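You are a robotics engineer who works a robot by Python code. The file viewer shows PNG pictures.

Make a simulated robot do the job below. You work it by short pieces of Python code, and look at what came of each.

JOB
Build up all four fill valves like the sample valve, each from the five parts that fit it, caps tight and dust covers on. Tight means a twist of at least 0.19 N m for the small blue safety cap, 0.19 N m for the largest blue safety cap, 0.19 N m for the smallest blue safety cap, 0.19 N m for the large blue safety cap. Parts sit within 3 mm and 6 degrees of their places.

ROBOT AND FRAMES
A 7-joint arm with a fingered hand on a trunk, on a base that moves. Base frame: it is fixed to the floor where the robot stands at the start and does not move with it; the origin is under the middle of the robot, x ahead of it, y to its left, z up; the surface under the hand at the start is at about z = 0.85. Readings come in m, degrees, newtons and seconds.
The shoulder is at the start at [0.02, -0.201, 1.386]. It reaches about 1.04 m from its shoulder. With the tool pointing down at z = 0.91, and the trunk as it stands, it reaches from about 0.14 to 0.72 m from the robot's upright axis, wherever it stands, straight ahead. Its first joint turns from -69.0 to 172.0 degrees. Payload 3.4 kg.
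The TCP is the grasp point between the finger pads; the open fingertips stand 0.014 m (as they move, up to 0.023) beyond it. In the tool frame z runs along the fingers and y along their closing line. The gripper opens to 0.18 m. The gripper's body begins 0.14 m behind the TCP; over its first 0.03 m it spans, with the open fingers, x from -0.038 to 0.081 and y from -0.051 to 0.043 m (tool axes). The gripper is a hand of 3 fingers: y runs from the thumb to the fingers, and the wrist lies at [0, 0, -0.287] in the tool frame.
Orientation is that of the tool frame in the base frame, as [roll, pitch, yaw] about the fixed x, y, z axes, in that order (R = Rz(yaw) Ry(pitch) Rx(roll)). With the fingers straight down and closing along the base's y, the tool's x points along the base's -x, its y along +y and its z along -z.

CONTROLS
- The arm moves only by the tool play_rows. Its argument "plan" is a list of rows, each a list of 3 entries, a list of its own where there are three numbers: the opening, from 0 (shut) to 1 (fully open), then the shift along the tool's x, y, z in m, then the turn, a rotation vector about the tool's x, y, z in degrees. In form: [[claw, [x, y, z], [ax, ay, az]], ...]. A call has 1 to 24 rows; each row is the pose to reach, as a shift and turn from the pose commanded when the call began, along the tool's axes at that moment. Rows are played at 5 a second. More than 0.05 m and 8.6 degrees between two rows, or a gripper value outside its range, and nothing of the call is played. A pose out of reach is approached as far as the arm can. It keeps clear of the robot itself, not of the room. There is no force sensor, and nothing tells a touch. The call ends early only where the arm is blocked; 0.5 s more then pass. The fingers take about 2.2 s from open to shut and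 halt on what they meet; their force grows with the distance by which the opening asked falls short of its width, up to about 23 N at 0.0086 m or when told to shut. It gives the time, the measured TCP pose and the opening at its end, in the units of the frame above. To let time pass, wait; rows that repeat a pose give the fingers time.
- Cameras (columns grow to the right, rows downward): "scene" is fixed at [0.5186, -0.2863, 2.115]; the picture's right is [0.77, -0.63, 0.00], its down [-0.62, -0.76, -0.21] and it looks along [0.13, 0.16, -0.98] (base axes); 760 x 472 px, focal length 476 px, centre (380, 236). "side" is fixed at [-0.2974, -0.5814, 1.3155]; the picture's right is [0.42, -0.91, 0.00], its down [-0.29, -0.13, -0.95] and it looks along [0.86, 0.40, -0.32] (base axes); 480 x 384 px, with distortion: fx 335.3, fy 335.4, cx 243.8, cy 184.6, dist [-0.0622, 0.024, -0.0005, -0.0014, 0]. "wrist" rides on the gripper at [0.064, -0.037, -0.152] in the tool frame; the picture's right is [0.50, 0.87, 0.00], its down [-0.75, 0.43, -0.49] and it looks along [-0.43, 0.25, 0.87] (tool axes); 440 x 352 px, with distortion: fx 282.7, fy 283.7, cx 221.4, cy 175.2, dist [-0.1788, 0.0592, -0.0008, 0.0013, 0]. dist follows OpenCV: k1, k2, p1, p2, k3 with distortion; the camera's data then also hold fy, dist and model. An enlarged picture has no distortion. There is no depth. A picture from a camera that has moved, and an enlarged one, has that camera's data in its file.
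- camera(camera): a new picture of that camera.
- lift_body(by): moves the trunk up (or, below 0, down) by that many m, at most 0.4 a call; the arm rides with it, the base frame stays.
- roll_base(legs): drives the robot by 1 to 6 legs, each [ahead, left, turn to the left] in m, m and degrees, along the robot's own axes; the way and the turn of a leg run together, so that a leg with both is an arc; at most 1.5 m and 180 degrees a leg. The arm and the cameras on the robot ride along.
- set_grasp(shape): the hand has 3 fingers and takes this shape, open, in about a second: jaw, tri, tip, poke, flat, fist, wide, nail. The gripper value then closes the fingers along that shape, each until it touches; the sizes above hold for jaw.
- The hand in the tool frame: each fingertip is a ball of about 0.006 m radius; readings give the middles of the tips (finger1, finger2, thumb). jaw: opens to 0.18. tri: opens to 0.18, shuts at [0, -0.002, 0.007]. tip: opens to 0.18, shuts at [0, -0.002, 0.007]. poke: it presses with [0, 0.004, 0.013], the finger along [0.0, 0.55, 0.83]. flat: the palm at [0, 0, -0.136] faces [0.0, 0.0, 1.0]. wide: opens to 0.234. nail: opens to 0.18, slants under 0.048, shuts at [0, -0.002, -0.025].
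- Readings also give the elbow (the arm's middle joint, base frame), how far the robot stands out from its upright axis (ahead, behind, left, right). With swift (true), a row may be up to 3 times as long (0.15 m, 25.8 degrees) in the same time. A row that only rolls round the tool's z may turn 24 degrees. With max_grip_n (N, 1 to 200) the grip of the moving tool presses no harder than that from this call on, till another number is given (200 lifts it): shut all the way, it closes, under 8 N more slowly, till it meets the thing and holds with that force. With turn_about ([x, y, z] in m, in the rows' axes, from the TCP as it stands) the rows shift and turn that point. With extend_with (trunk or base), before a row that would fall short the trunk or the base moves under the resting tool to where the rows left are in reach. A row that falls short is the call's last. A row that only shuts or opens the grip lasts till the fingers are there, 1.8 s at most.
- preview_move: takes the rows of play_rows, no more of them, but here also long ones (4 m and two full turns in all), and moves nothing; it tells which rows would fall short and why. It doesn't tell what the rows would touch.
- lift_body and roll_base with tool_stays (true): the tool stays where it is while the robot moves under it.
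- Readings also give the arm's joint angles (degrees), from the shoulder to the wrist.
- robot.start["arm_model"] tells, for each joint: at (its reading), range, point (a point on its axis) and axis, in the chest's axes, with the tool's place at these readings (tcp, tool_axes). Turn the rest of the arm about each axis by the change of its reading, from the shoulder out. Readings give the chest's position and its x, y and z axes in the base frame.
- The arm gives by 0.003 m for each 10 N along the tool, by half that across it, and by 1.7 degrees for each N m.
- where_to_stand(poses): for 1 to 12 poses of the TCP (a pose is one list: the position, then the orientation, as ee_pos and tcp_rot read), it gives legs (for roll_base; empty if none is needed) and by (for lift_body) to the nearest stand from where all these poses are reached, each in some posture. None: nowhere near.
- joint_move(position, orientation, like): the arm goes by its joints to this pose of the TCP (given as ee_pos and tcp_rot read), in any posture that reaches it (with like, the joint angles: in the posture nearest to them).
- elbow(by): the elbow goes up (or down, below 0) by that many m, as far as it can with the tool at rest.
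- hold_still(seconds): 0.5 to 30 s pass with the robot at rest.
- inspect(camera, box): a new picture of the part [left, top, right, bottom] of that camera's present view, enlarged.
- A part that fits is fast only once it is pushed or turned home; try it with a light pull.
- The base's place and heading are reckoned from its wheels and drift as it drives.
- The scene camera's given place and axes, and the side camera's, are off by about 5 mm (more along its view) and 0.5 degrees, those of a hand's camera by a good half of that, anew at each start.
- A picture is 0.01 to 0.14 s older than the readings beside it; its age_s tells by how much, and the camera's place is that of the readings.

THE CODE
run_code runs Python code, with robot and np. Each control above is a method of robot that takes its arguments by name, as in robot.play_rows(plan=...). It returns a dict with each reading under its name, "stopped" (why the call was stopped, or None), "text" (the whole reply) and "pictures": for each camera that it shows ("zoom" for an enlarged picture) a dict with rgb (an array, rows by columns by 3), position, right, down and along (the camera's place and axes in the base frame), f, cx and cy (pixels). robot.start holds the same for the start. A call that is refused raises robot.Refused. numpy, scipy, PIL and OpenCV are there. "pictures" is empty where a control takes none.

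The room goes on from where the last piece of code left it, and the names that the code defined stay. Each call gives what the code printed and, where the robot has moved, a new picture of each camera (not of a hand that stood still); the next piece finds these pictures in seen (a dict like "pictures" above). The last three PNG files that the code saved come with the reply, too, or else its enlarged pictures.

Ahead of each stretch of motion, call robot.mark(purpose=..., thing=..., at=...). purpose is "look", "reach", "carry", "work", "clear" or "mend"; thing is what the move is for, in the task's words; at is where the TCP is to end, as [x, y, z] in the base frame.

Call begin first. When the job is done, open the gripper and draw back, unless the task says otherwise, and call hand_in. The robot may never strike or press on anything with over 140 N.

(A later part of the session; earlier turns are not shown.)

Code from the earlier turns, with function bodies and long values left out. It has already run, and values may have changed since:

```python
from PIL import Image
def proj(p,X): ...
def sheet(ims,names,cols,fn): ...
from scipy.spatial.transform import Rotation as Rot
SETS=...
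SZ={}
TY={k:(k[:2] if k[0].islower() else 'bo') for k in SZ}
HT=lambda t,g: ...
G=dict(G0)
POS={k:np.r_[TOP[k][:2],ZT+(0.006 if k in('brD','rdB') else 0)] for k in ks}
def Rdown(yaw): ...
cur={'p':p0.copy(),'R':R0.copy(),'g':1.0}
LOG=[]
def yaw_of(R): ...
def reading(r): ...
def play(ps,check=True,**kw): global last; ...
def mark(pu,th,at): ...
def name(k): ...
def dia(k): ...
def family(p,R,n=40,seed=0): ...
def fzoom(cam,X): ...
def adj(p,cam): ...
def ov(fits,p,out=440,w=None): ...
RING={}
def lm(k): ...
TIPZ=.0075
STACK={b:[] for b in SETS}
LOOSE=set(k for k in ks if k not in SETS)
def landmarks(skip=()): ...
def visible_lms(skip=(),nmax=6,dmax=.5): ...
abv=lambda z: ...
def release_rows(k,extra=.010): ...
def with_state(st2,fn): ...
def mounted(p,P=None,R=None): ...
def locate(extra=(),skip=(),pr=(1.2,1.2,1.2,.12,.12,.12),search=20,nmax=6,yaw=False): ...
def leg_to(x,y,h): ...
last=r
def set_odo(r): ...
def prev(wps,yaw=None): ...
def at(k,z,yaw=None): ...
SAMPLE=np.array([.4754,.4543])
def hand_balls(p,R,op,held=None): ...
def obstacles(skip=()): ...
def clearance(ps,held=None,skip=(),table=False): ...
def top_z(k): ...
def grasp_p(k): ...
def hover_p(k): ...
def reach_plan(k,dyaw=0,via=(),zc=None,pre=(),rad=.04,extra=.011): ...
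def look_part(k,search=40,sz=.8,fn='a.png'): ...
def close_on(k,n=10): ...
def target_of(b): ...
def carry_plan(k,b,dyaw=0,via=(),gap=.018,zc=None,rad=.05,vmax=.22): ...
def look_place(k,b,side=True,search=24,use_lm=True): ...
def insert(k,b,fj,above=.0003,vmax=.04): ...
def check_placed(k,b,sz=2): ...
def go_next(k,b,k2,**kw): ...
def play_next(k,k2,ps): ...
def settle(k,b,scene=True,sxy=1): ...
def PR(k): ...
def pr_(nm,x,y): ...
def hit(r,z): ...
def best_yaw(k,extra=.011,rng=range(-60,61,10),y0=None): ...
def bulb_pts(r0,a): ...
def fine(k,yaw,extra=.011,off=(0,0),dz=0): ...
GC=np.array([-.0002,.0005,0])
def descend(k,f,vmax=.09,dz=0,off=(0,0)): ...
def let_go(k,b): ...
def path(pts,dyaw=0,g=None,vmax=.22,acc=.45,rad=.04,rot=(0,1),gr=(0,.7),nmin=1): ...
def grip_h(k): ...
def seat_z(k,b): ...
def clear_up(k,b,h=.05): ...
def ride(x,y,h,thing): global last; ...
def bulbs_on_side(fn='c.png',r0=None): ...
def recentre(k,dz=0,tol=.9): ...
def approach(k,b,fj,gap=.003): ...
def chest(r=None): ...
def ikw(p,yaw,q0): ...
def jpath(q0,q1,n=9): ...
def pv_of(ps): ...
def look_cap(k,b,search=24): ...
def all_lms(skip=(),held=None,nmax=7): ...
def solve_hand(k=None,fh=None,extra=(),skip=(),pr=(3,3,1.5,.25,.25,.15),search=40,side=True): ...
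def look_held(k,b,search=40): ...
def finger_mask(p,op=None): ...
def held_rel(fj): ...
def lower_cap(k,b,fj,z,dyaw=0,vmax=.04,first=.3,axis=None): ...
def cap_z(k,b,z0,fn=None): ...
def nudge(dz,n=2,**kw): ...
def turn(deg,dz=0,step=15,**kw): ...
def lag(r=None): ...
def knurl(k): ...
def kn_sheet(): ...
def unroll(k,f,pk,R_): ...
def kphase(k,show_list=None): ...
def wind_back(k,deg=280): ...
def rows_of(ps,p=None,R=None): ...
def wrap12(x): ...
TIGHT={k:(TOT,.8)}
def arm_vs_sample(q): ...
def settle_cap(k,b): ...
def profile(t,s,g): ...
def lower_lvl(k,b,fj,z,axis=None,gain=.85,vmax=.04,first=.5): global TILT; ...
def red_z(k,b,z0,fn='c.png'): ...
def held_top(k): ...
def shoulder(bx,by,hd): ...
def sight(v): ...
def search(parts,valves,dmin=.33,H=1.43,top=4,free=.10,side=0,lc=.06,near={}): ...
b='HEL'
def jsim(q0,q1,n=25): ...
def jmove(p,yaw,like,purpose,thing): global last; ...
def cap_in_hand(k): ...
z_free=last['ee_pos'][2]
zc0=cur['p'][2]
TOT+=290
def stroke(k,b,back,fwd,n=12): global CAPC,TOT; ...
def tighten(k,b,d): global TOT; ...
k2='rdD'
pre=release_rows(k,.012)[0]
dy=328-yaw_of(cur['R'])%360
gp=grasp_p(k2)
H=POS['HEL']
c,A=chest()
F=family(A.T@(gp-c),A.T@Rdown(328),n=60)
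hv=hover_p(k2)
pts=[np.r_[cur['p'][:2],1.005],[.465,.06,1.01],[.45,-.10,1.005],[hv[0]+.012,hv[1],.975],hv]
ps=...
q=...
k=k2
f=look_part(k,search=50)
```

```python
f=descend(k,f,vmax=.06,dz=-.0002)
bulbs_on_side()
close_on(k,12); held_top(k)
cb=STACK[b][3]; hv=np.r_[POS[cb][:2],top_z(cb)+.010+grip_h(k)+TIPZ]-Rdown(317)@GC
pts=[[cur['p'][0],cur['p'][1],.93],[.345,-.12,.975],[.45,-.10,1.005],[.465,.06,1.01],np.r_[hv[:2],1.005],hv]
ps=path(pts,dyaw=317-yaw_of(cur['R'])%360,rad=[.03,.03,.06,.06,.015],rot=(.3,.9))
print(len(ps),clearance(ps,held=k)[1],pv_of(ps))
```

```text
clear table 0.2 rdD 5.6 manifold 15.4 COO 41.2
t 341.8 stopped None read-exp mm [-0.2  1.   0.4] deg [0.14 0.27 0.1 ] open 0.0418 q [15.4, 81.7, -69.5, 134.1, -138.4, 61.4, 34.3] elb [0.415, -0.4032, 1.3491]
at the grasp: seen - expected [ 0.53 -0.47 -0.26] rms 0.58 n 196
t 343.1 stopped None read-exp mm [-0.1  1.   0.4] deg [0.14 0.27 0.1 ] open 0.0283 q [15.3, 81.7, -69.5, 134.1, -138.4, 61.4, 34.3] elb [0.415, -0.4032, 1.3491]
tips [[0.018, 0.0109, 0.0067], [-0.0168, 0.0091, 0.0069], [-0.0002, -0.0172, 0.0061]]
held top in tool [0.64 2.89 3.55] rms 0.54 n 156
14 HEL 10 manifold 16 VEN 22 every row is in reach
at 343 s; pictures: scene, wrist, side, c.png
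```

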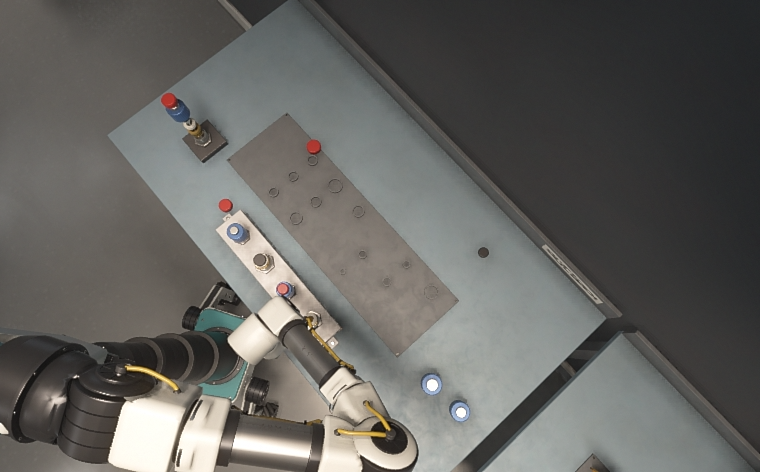

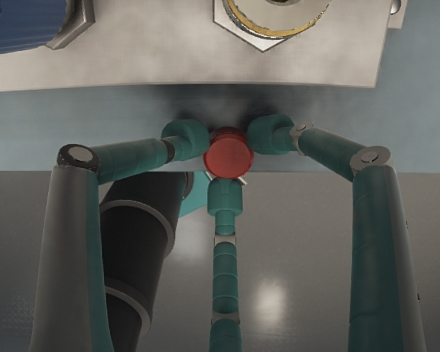

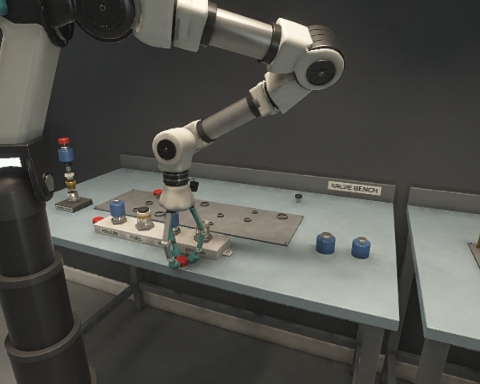

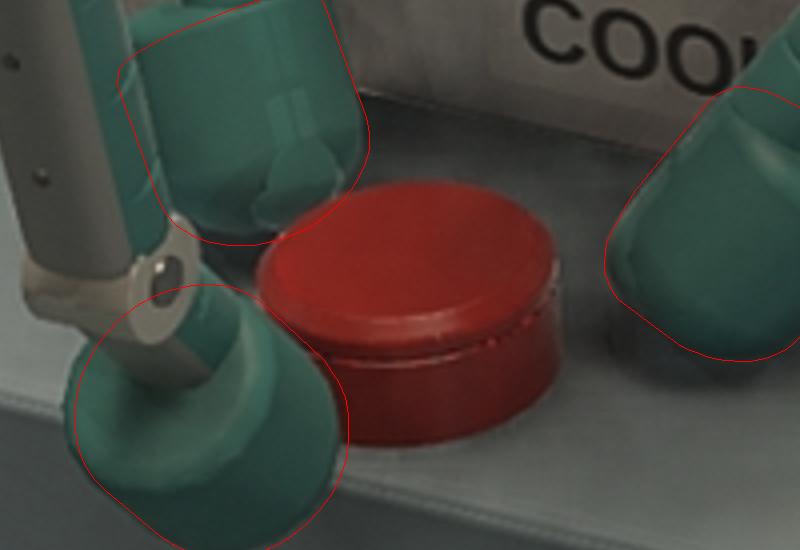

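```python
hv=np.r_[POS[cb][:2],top_z(cb)+.010+grip_h(k)+TIPZ]-Rdown(317)@np.array([.0006,.0029,0])
pts=[[cur['p'][0],cur['p'][1],.93],[.345,-.12,.975],[.45,-.10,1.005],[.465,.06,1.01],np.r_[hv[:2],1.005],hv]
ps=path(pts,dyaw=317-yaw_of(cur['R'])%360,rad=[.03,.03,.06,.06,.015],rot=(.3,.9),vmax=.2)
mark('carry',name(k),hv); play(ps)
fj=look_held(k,b)
```

```text
t 346.7 stopped None read-exp mm [1.  1.3 1.7] deg [0.28 0.01 0.3 ] open 0.0277 q [44.4, 40.8, -59.8, 117.0, -121.2, 101.4, 50.5] elb [0.492, -0.1728, 1.2193]
held top in tool [1.33 2.13 3.66] rms 0.59 n 151
landmarks ['bkA', 'rdC'] [1.1, 0.7, 1.1] hand shift [-0.81 -0.47  1.04  0.19 -0.44  0.21]
bottom - target [ 0.17 -0.52 11.85] top [ 0.44 -0.42 26.73] tilt [-0.38  1.02] bottom z 966.32
at 347 s; pictures: scene, wrist, side, b.png, a.png
```

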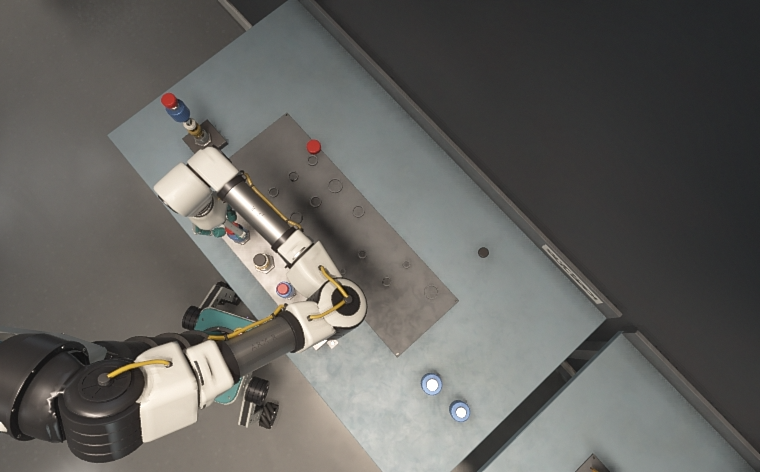

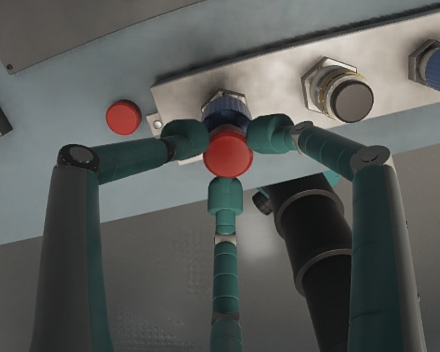

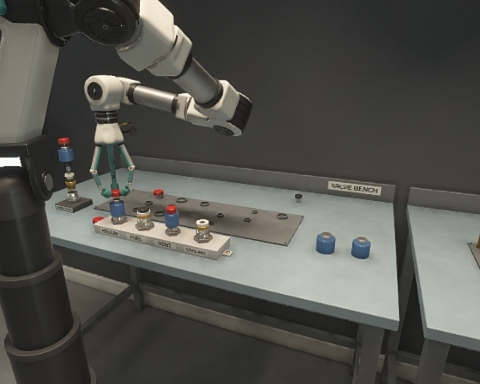

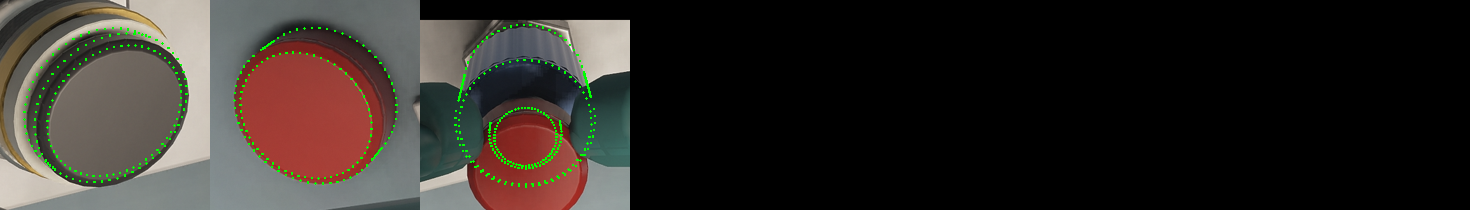

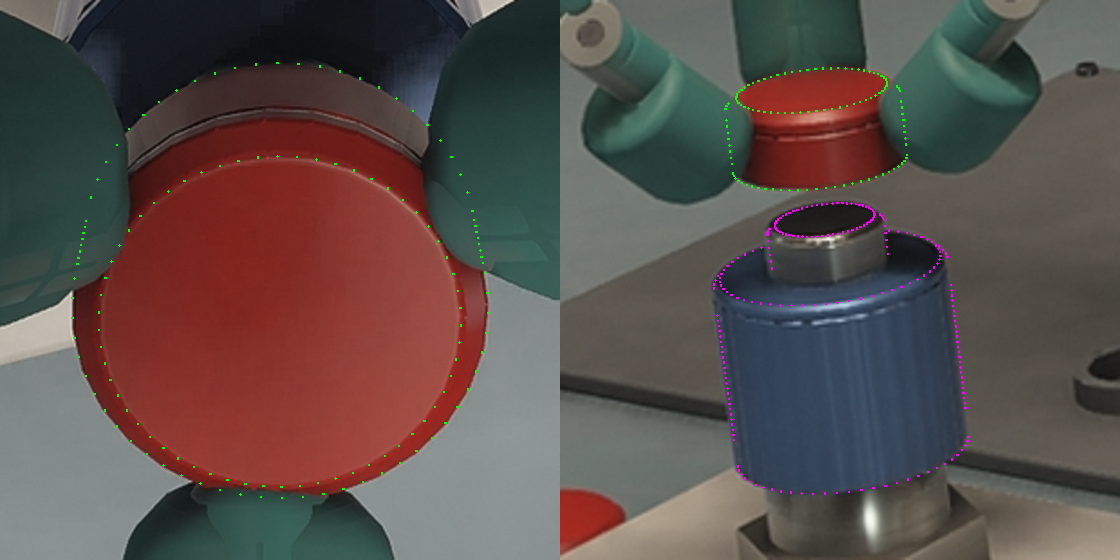

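```python
lower_lvl(k,b,fj,top_z(cb)+.0008,axis=POS[cb][:2],gain=.6,first=.4)
fj=look_held(k,b,search=14)
```

```text
move [ -0.4    0.44 -11.03] tilt [ 0.23 -0.61  0.  ]
t 347.9 stopped None read-exp mm [ 1.1  2.5 -0.2] deg [ 0.15 -0.01  0.3 ] open 0.0276 q [43.6, 40.7, -60.6, 116.7, -123.0, 100.3, 50.4] elb [0.4878, -0.1717, 1.2166]
held top in tool [1.31 2.01 3.74] rms 0.52 n 154
landmarks ['bkA', 'rdC'] [1.1, 0.6, 1.0] hand shift [ 1.07  0.32 -0.36  0.01  0.01  0.32]
bottom - target [0.83 0.41 0.14] top [ 1.08  0.44 15.02] tilt [-0.12  0.97] bottom z 954.61
at 348 s; pictures: scene, wrist, side, b.png, a.png
```

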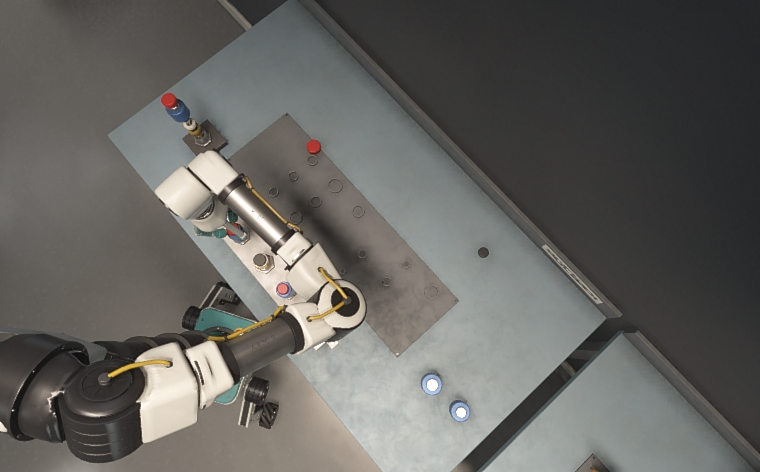

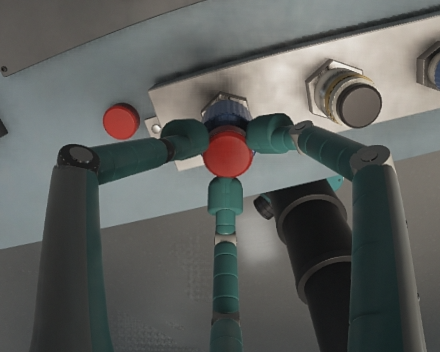

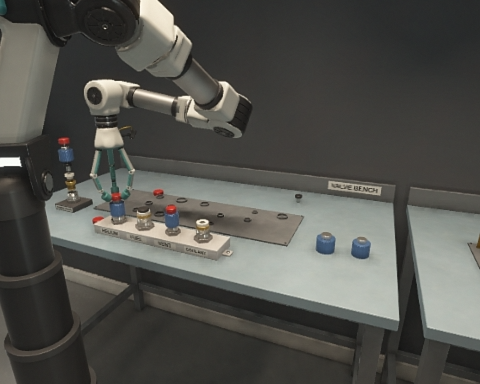

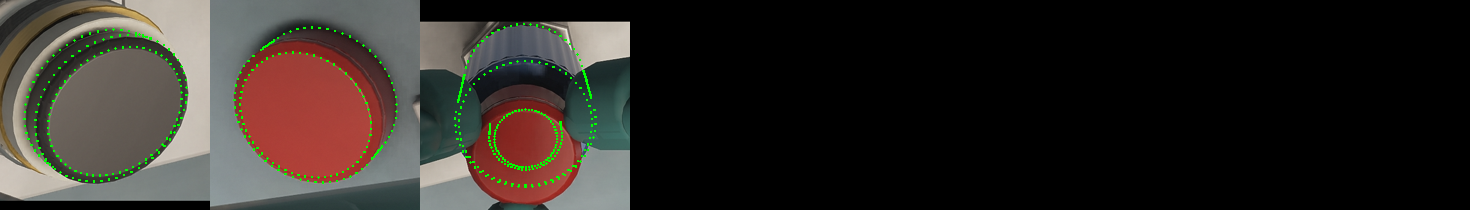

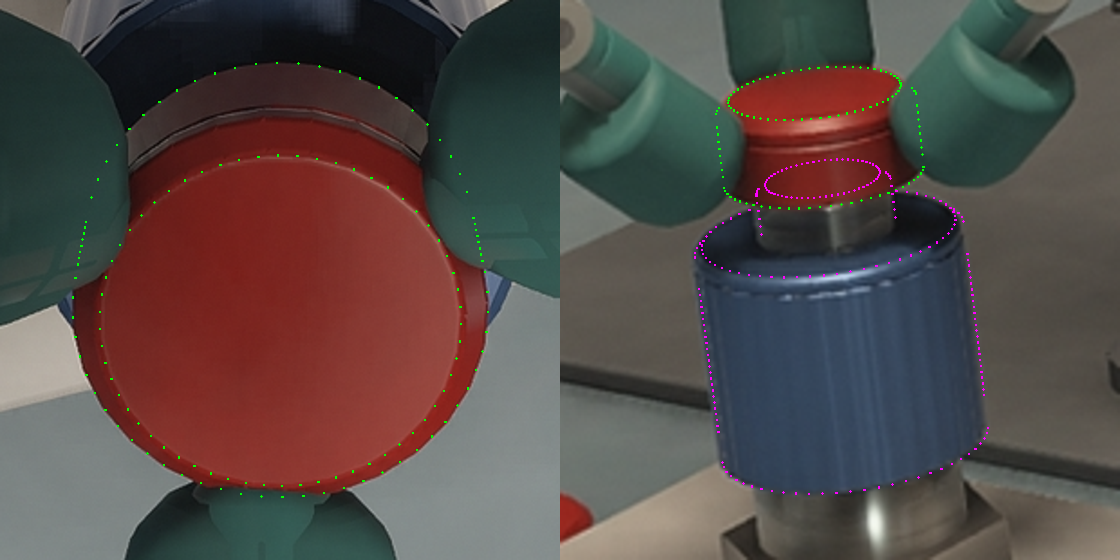

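```python
def press_cover(k,b,fj,over=.005):
    global z_free,zc0
    cb=STACK[b][3]; z_free=last['ee_pos'][2]; zc0=cur['p'][2]
    d=(POS[cb][:2]-fj['pos'][:2])*.8; zs=POS[cb][2]+G['blH']/1000
    tg=cur['p']+[*d,zs-over-fj['pos'][2]]
    mark('work',name(k),tg); play(path([np.r_[tg[:2],cur['p'][2]-.001],tg],rad=.001,vmax=.02,acc=.1),max_grip_n=22)
    give=(last['ee_pos'][2]-z_free)-(cur['p'][2]-zc0); print('give %.1f mm'%(give*1000),'shoulder %.2f'%(zs*1000))
    z=red_z(k,b,zs); held_top(k); return give,z-zs
give,e=press_cover(k,b,fj)
```

```text
t 349.2 stopped None read-exp mm [0.4 2.6 3.4] deg [0.22 0.06 0.4 ] open 0.0285 q [42.7, 40.7, -61.2, 116.0, -124.1, 99.0, 49.9] elb [0.4841, -0.1753, 1.2119]
give 3.2 mm shoulder 944.63
red from 947.00 to 959.60 | fit bottom z 946.65 lat [ 0.01 -0.02] tilt [-0. -0.] rms 0.70 n 64
held top in tool [1.56 2.26 1.67] rms 0.46 n 144
at 349 s; pictures: scene, wrist, side, c.png
```

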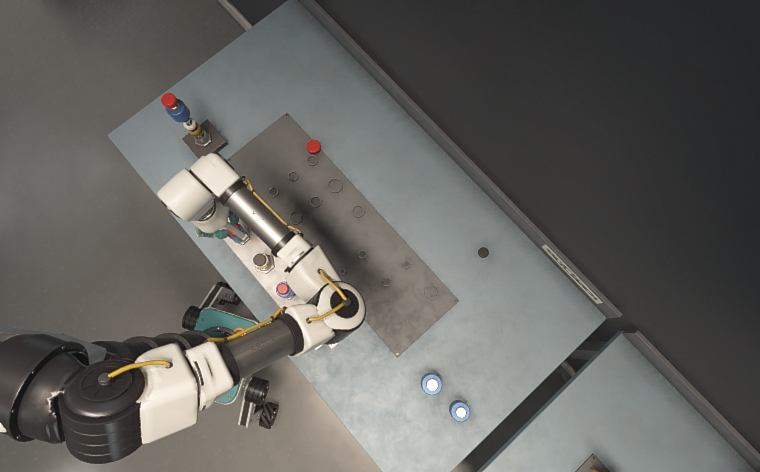

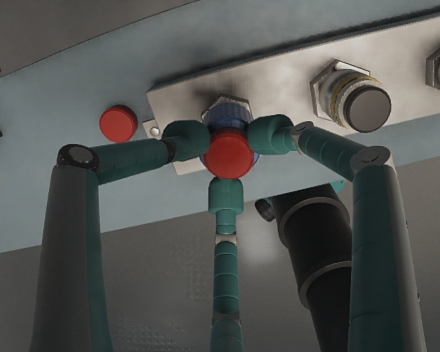

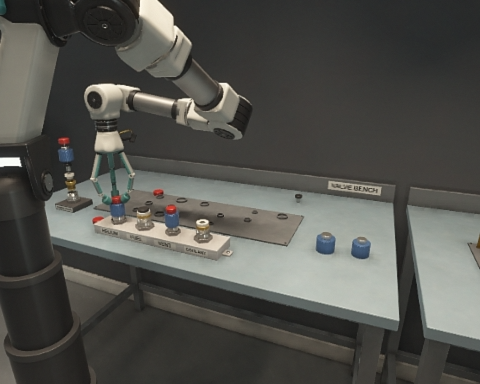

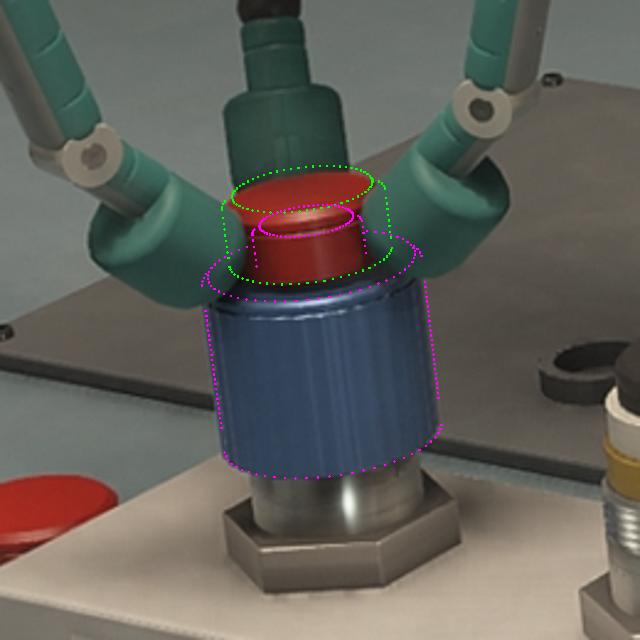

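```python
P0=np.r_[POS[cb][:2],.9446]; zd=adj(fzoom('side',P0+[0,0,.004]),'side')
f0=dict(prof=PR(k),pos=P0,R=np.eye(3))
u=proj(zd,P0+[0,0,.006])[0].astype(int)
im=Image.fromarray(np.clip(zd['rgb']*1.5,0,255).astype(np.uint8)).crop((u[0]-60,u[1]-60,u[0]+60,u[1]+60)).resize((600,600),Image.BICUBIC)
sheet([im,ov([f0],zd,600,w=60)],['',''],2,'a.png')
```

```text
at 349 s; pictures: a.png
```

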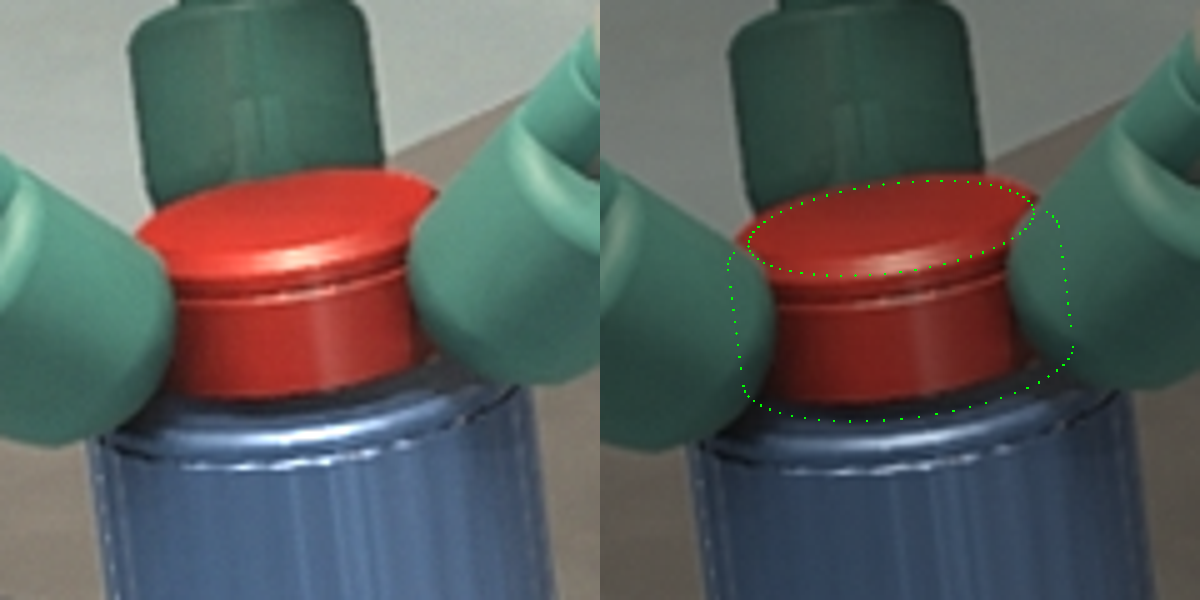

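```python
def cover_view(k,b,fn='a.png'):
    cb=STACK[b][3]; P0=np.r_[POS[cb][:2],POS[cb][2]+G['blH']/1000]; zd=adj(fzoom('side',P0+[0,0,.004]),'side')
    f0=dict(prof=PR(k),pos=P0,R=np.eye(3)); u=proj(zd,P0+[0,0,.006])[0].astype(int); w=int(dia(k)*1900)
    im=Image.fromarray(np.clip(zd['rgb']*1.5,0,255).astype(np.uint8)).crop((u[0]-w,u[1]-w,u[0]+w,u[1]+w)).resize((600,600),Image.BICUBIC)
    sheet([im,ov([f0],zd,600,w=w)],['',''],2,fn)
mark('work',name(k),cur['p']+[0,0,-.0035]); nudge(-.0035,n=3)
give=(last['ee_pos'][2]-z_free)-(cur['p'][2]-zc0); print('give %.1f mm'%(give*1000),last['fingertips'])
red_z(k,b,.9446,None); held_top(k); cover_view(k,b)
```

```text
t 350.1 stopped None read-exp mm [-0.7  2.2  4.8] deg [0.57 0.01 0.41] open 0.0296 q [42.5, 40.8, -61.2, 115.9, -124.3, 98.5, 49.7] elb [0.4815, -0.1759, 1.2124]
give 4.6 mm [[0.0179, 0.0115, 0.0065], [-0.0149, 0.0096, 0.0057], [0.0005, -0.0159, 0.0057]]
red from 945.70 to 959.40 | fit bottom z 944.82 lat [-0.3   0.13] tilt [0.1 0.1] rms 0.50 n 72
held top in tool [2.1  2.57 0.33] rms 0.45 n 137
at 350 s; pictures: scene, wrist, side, a.png
```

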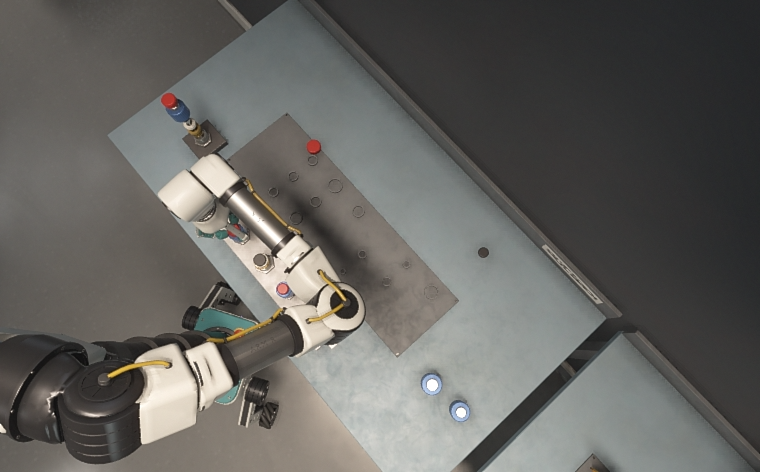

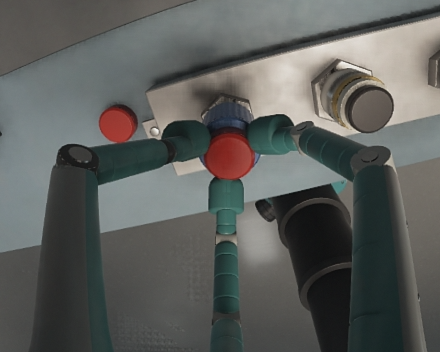

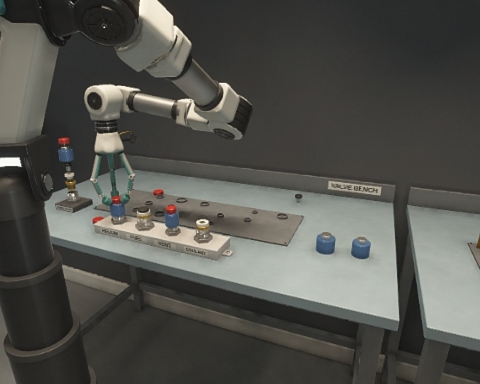

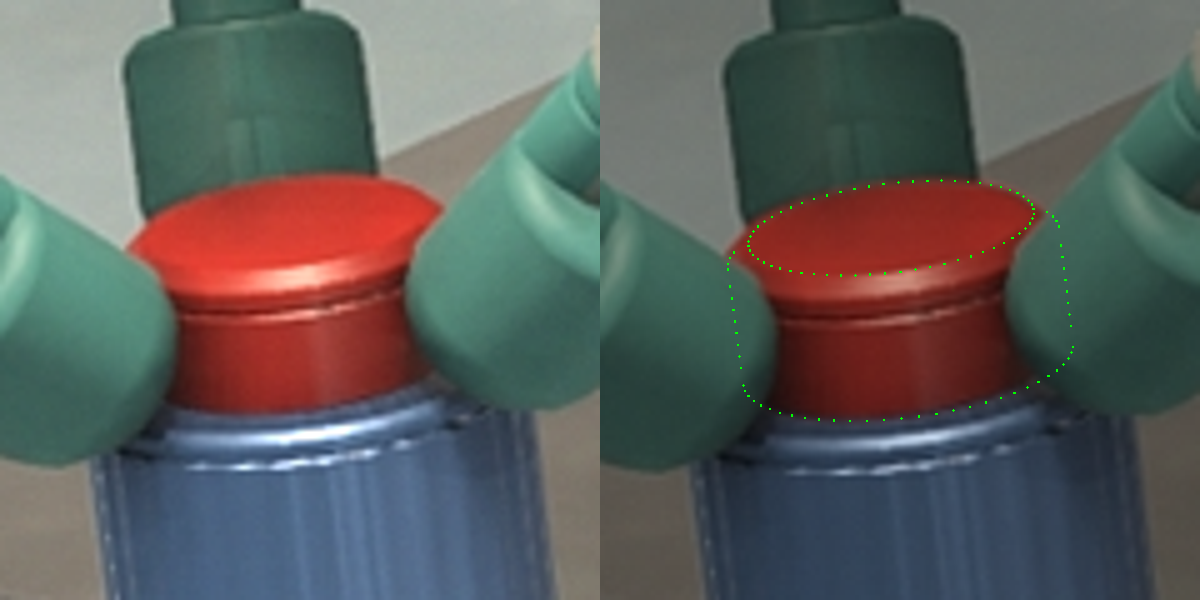

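```python
def pull_test(k,b,extra=.0018):
    give=(last['ee_pos'][2]-z_free)-(cur['p'][2]-zc0); d=give+extra
    mark('work',name(k),cur['p']+[0,0,d]); nudge(d,n=3)
    g2=(last['ee_pos'][2]-z_free)-(cur['p'][2]-zc0); print('give before %.1f, now %.1f mm'%(give*1000,g2*1000))
    z=red_z(k,b,.9446,None); held_top(k); cover_view(k,b); return g2,z
g2,z=pull_test(k,b)
```

```text
t 350.9 stopped None read-exp mm [-0.8  2.  -1.2] deg [0.5  0.08 0.41] open 0.0296 q [42.6, 40.8, -61.2, 116.0, -124.2, 98.6, 49.8] elb [0.4845, -0.181, 1.2111]
give before 4.6, now -1.4 mm
red from 945.60 to 959.50 | fit bottom z 944.75 lat [-0.14  0.11] tilt [0.1 0. ] rms 0.58 n 77
held top in tool [2.07 2.47 0.58] rms 0.51 n 139
at 351 s; pictures: scene, wrist, side, a.png
```

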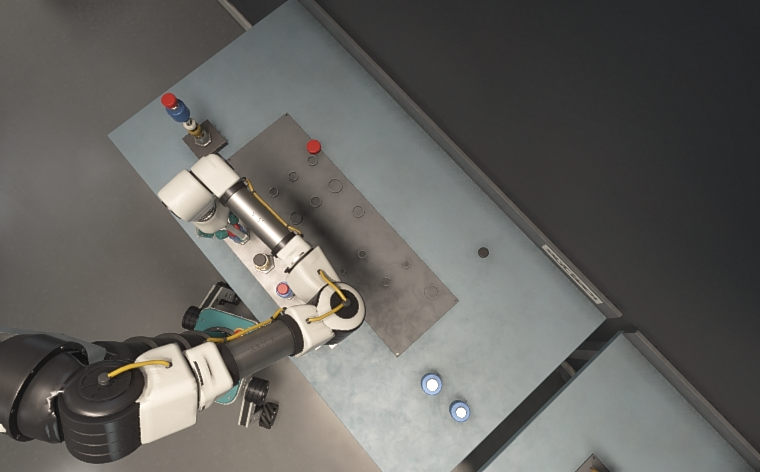

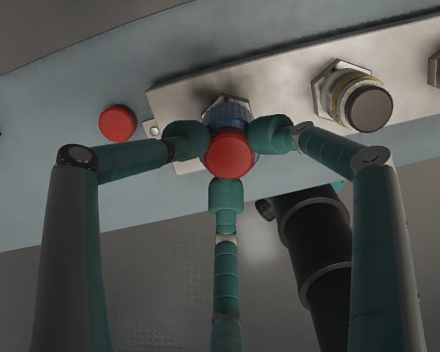

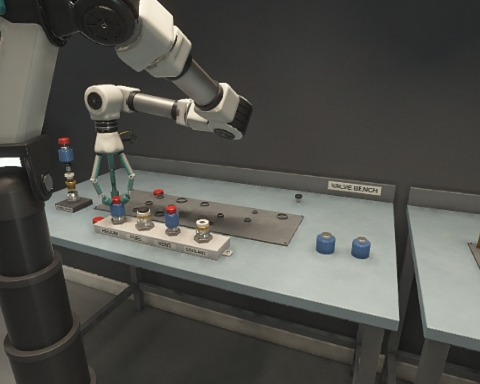

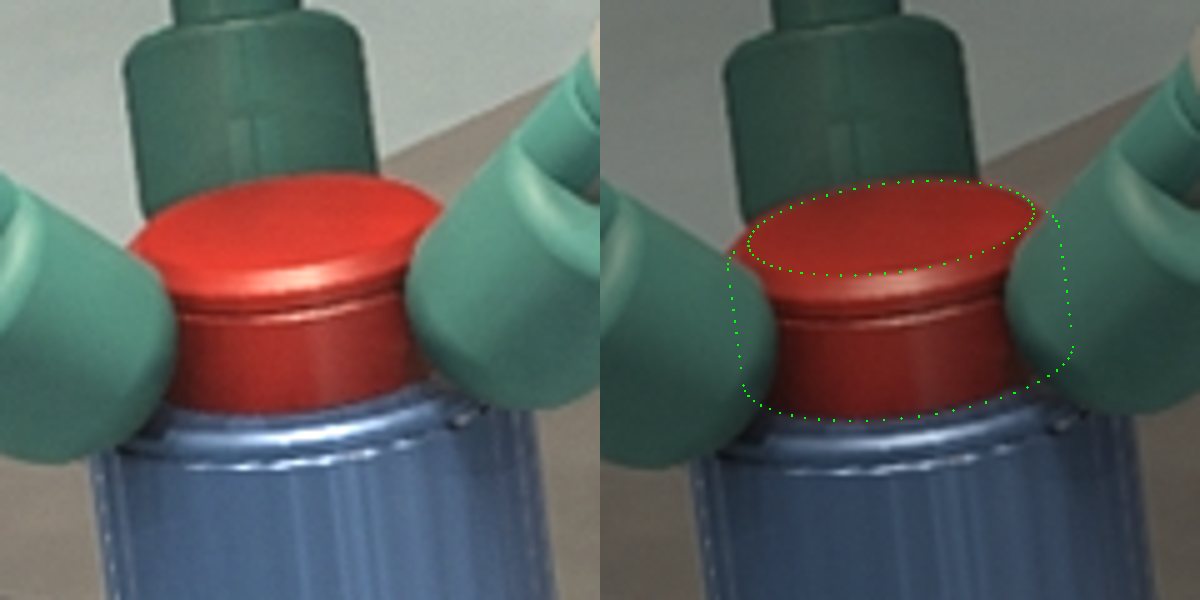

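```python
POS[k]=np.r_[POS[cb][:2],.9447]; STACK[b].append(k)
k2='blC'
for y in (358,8,18,28,38): print(y,fine(k2,y))
cur['p'][2]=.9447+HT('rd',G)+.0006+.0014; TILT=np.zeros(3)
pre=release_rows(k,.013)[0]
hv=hover_p(k2)
pts=[np.r_[cur['p'][:2],1.005],[.52,.03,1.005],[.58,-.25,.985],np.r_[hv[:2],.965],hv]
ps=pre+with_state(dict(g=pre[0][2]),lambda:path(pts,dyaw=378-yaw_of(cur['R'])%360,g=(dia(k2)+.011)/.18,rad=[.02,.08,.08,.03],rot=(.15,.9),gr=(.25,.7),vmax=.24))
print(len(ps),with_state({'g':pre[0][2]},lambda:clearance(ps))[1],pv_of(ps))
gp=grasp_p(k2); H=POS['FUE']
print(prev([(*cur['p'][:2],1.0),(.52,.03,1.005,330),(.58,-.25,.985,355),(*gp[:2],.95,378),(*gp,378),(*gp[:2],.95,378),(.58,-.25,.985,430),(.53,-.02,1.005,490),(*H[:2],1.0,520),(*H[:2],.94,520)]))
```

```text
358 blC 5.6 table 12.9 blD 36.6 mat 95.6
8 blC 5.6 table 12.9 blD 45.4 mat 95.6
18 blC 5.6 table 12.9 blD 36.8 mat 97.2
28 blC 5.6 table 12.9 blD 28.1 mat 100.1
38 blC 5.6 table 12.9 blD 20.3 mat 104.4
19 HEL -1 blC 19 FUE 30 every row is in reach
every row is in reach
at 351 s; pictures: scene, wrist, side
```

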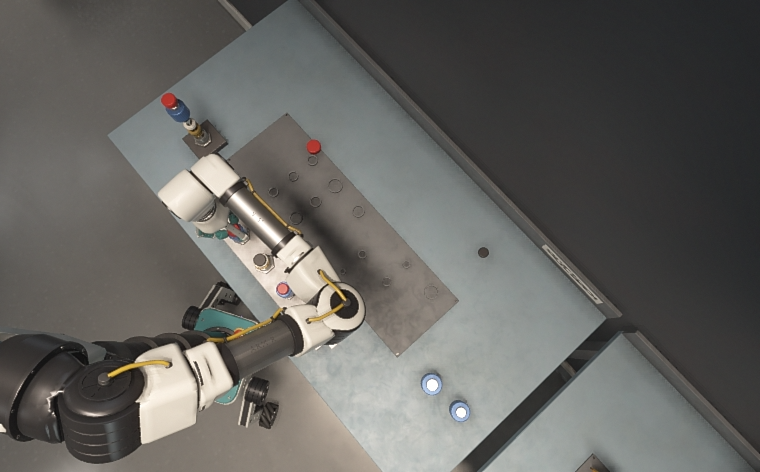

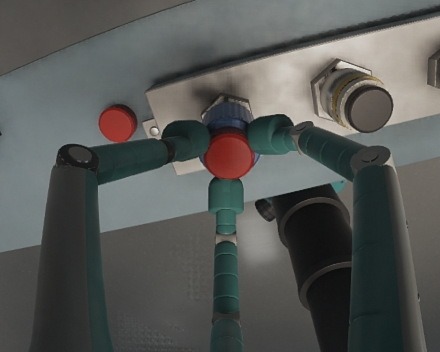

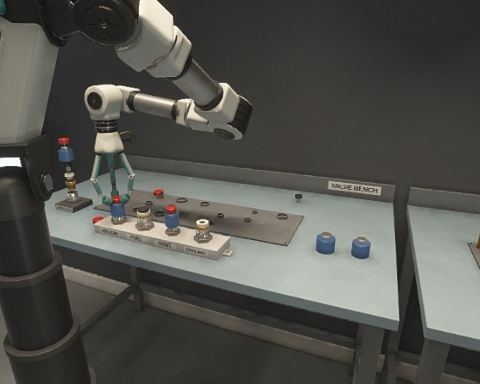

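```python
play_next(k,k2,ps)
red_z(k,b,.9446)
k=k2; b='FUE'; f=look_part(k,search=50)
```

```text
t 352.1 stopped None read-exp mm [ 0.3  0.9 -0.7] deg [ 0.15 -0.01  0.31] open 0.0444 q [42.6, 40.8, -61.3, 115.9, -124.2, 98.9, 49.9] elb [0.4872, -0.176, 1.2113]
t 356.9 stopped None read-exp mm [ 0.9  0.8 -1.4] deg [ 0.03 -0.1   0.  ] open 0.0618 q [34.3, 108.8, -95.8, 88.2, -59.3, 34.0, -112.0] elb [0.3411, -0.4521, 1.5019]
red from 945.70 to 959.50 | fit bottom z 944.80 lat [-0.5   0.22] tilt [ 0.1 -0. ] rms 0.44 n 137
blC seen - mapped mm [ 1.47 -0.83  1.17] rms 0.64 n 319
at 357 s; pictures: scene, wrist, side, c.png, a.png
```

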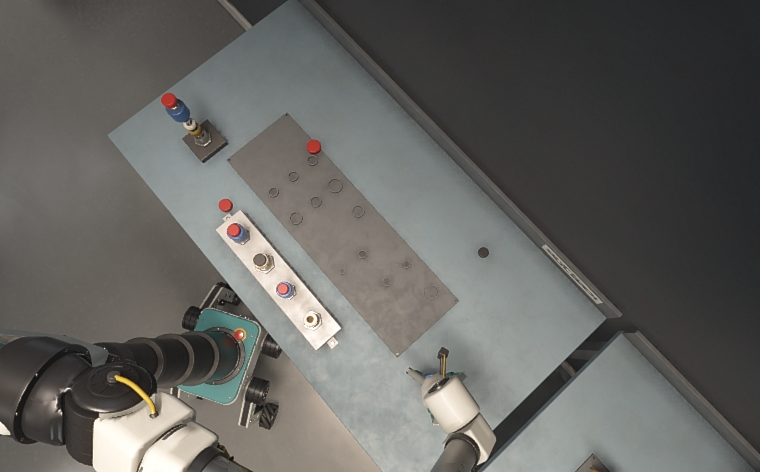

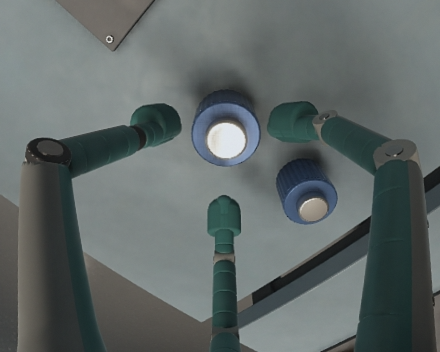

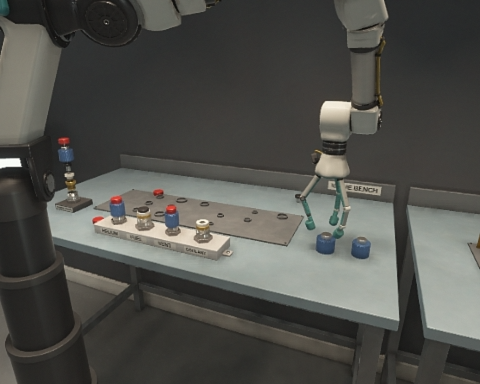

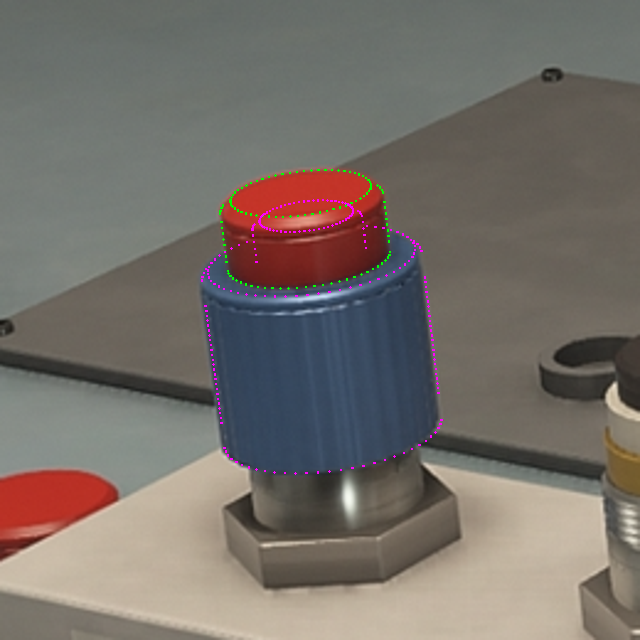

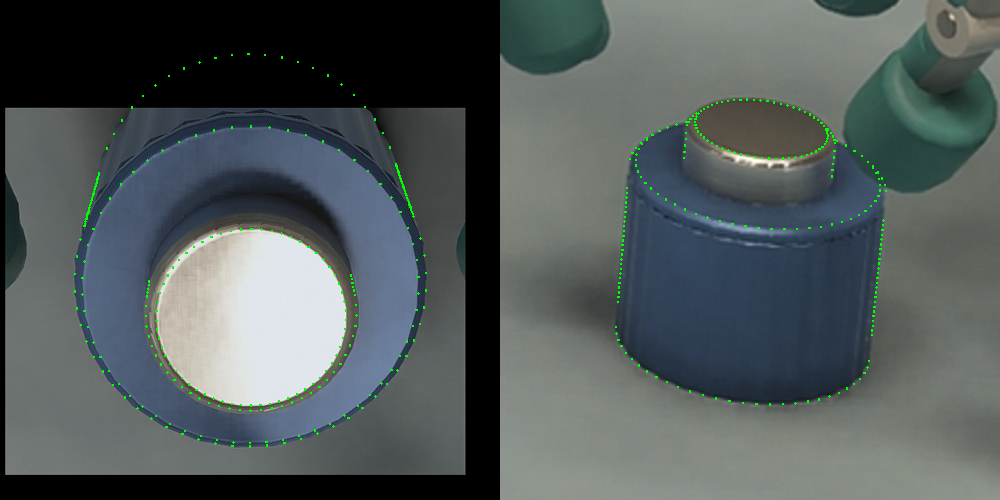

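```python
def obstacles(skip=()):
    O=[('sample',*SAMPLE,.027,1.10),('samplebase',*SAMPLE,.062,.877)]
    for a in LOOSE: O.append((a,*POS[a][:2],dia(a)/2,POS[a][2]+HT(TY[a],G)))
    for a in RING: O.append((a,*RING[a]['pos'][:2],RING[a]['Ro']/1000,.8616))
    for b in SETS:
        t=STACK[b][-1] if STACK[b] else b
        if len(STACK[b])==5:
            O.append((b,*POS[b][:2],dia(t)/2+.0005,POS[t][2]+HT('rd',G))); O.append((b+'cap',*POS[b][:2],dia(STACK[b][3])/2+.0005,.9447))
        else: O.append((b,*POS[b][:2],(.0145 if len(STACK[b])<4 else .0196)+.002*SZ[b],POS[t][2]+HT(TY[t],G)))
    return [o for o in O if o[0] not in skip and o[0][:-3] not in skip]
f=descend(k,f)
close_on(k,12); cap_in_hand(k)
for ex_ in (.008,.010,.012):
    g_=(dia(k)+ex_)/.18; p_=np.r_[POS[b][:2],.9058+grip_h(k)+TIPZ]
    print(ex_,with_state(dict(p=p_,R=Rdown(0),g=g_),lambda:clearance([(p_,Rdown(y),g_) for y in range(0,120,3)],skip=[b]))[1])
t_=target_of(b); hv=np.r_[POS[b][:2],top_z(t_)+.012+grip_h(k)+TIPZ]-Rdown(160)@GC
pts=[np.r_[cur['p'][:2],.95],[.58,-.25,.985],[.54,-.02,1.005],np.r_[hv[:2],1.008],hv]
ps=path(pts,dyaw=160-yaw_of(cur['R'])%360,rad=[.035,.08,.08,.015],rot=(.1,.95),vmax=.22)
print(len(ps),clearance(ps,held=k)[1],pv_of(ps),hv)
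```

```text
clear blC 5.6 table 12.9 blD 36.8 mat 97.2
t 358.6 stopped None read-exp mm [2.4 0.3 0.6] deg [0. 0. 0.] open 0.0618 q [34.3, 103.1, -99.8, 83.8, -56.5, 30.0, -114.0] elb [0.3604, -0.4455, 1.4716]
at the grasp: seen - expected [ 0.05 -0.37 -0.18] rms 0.60 n 319
t 360.0 stopped None read-exp mm [2.7 0.3 0.3] deg [0. 0. 0.] open 0.0461 q [34.3, 103.1, -99.8, 83.7, -56.5, 30.0, -114.0] elb [0.3604, -0.4455, 1.4716]
tips [[0.0245, 0.0145, 0.0074], [-0.025, 0.0151, 0.0067], [-0.0004, -0.0269, 0.0059]]
held top in tool [ -0.47   2.41 -17.56] tilt [1.1 0.4] rms 0.65 n 296
0.008 HELcap 11 HEL 11 VENcap 12
0.01 HELcap 10 HEL 10 VENcap 11
0.012 HELcap 9 HEL 9 VENcap 10
26 FUE 12 VEN 36 blD 37 every row is in reach [0.40238737 0.06067742 0.98392119]
at 360 s; pictures: scene, wrist, side, 1178_zoom.png, 1180_zoom.png
```

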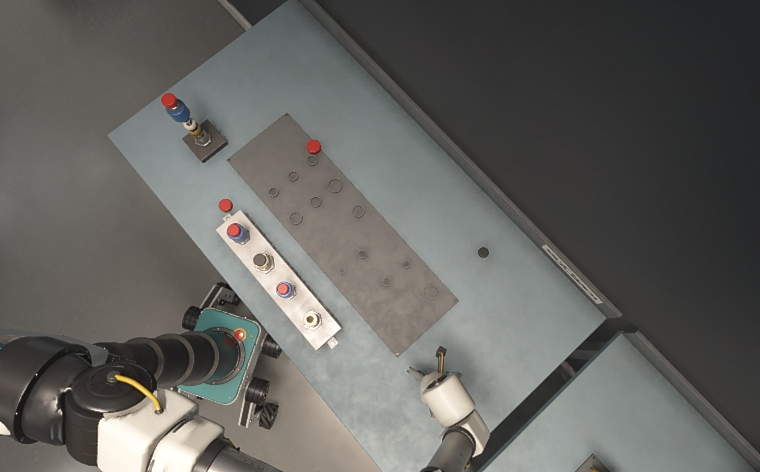

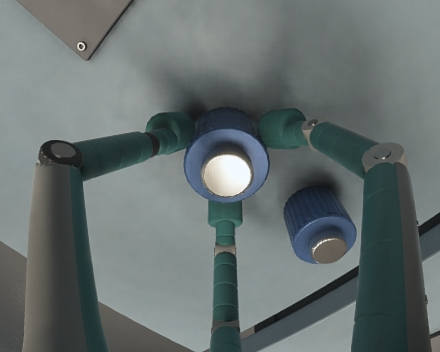

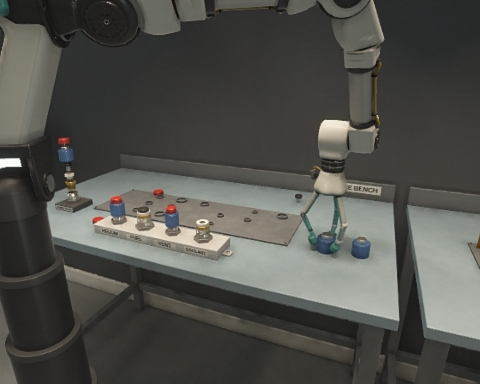

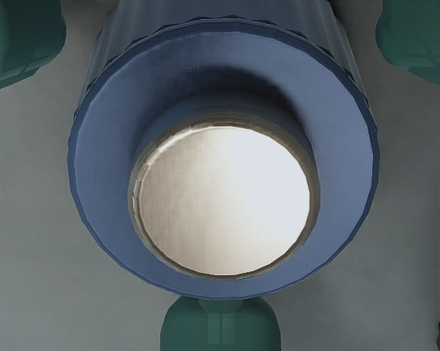

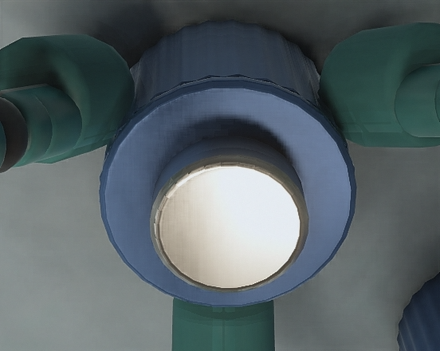

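```python
mark('carry',name(k),hv); play(ps)
print([l for l in last['text'].split('\n') if 'allow' in l])
fj=look_held(k,b,search=50)
```

```text
t 366.1 stopped None read-exp mm [ 1.  -0.1  0.8] deg [0.13 0.06 0.25] open 0.0454 q [47.0, 59.8, -64.7, 128.3, -114.1, 92.3, -152.4] elb [0.4916, -0.2778, 1.2909]
t 367.1 stopped None read-exp mm [2.8 0.1 0.2] deg [0.1  0.28 0.2 ] open 0.0454 q [45.8, 59.3, -65.8, 127.3, -115.9, 90.9, -153.2] elb [0.4907, -0.2746, 1.28]
["joints allow a turn about the tool's z of: [340.0, -20.0]"]
held top in tool [  0.72   1.16 -20.16] rms 0.71 n 248
landmarks ['rdA', 'r2', 'r8', 'r5', 'r7', 'r1', 'r6'] [0.7, 0.9, 0.9, 0.9, 0.9, 0.8, 0.9, 1.2] hand shift [ 1.01 -2.2  -1.22  0.34  0.17  0.39]
bottom - target [ 0.65 -0.9  12.66] top [ 0.86 -1.22 61.32] tilt [0.38 0.25] bottom z 953.09
at 367 s; pictures: scene, wrist, side, b.png, a.png
```

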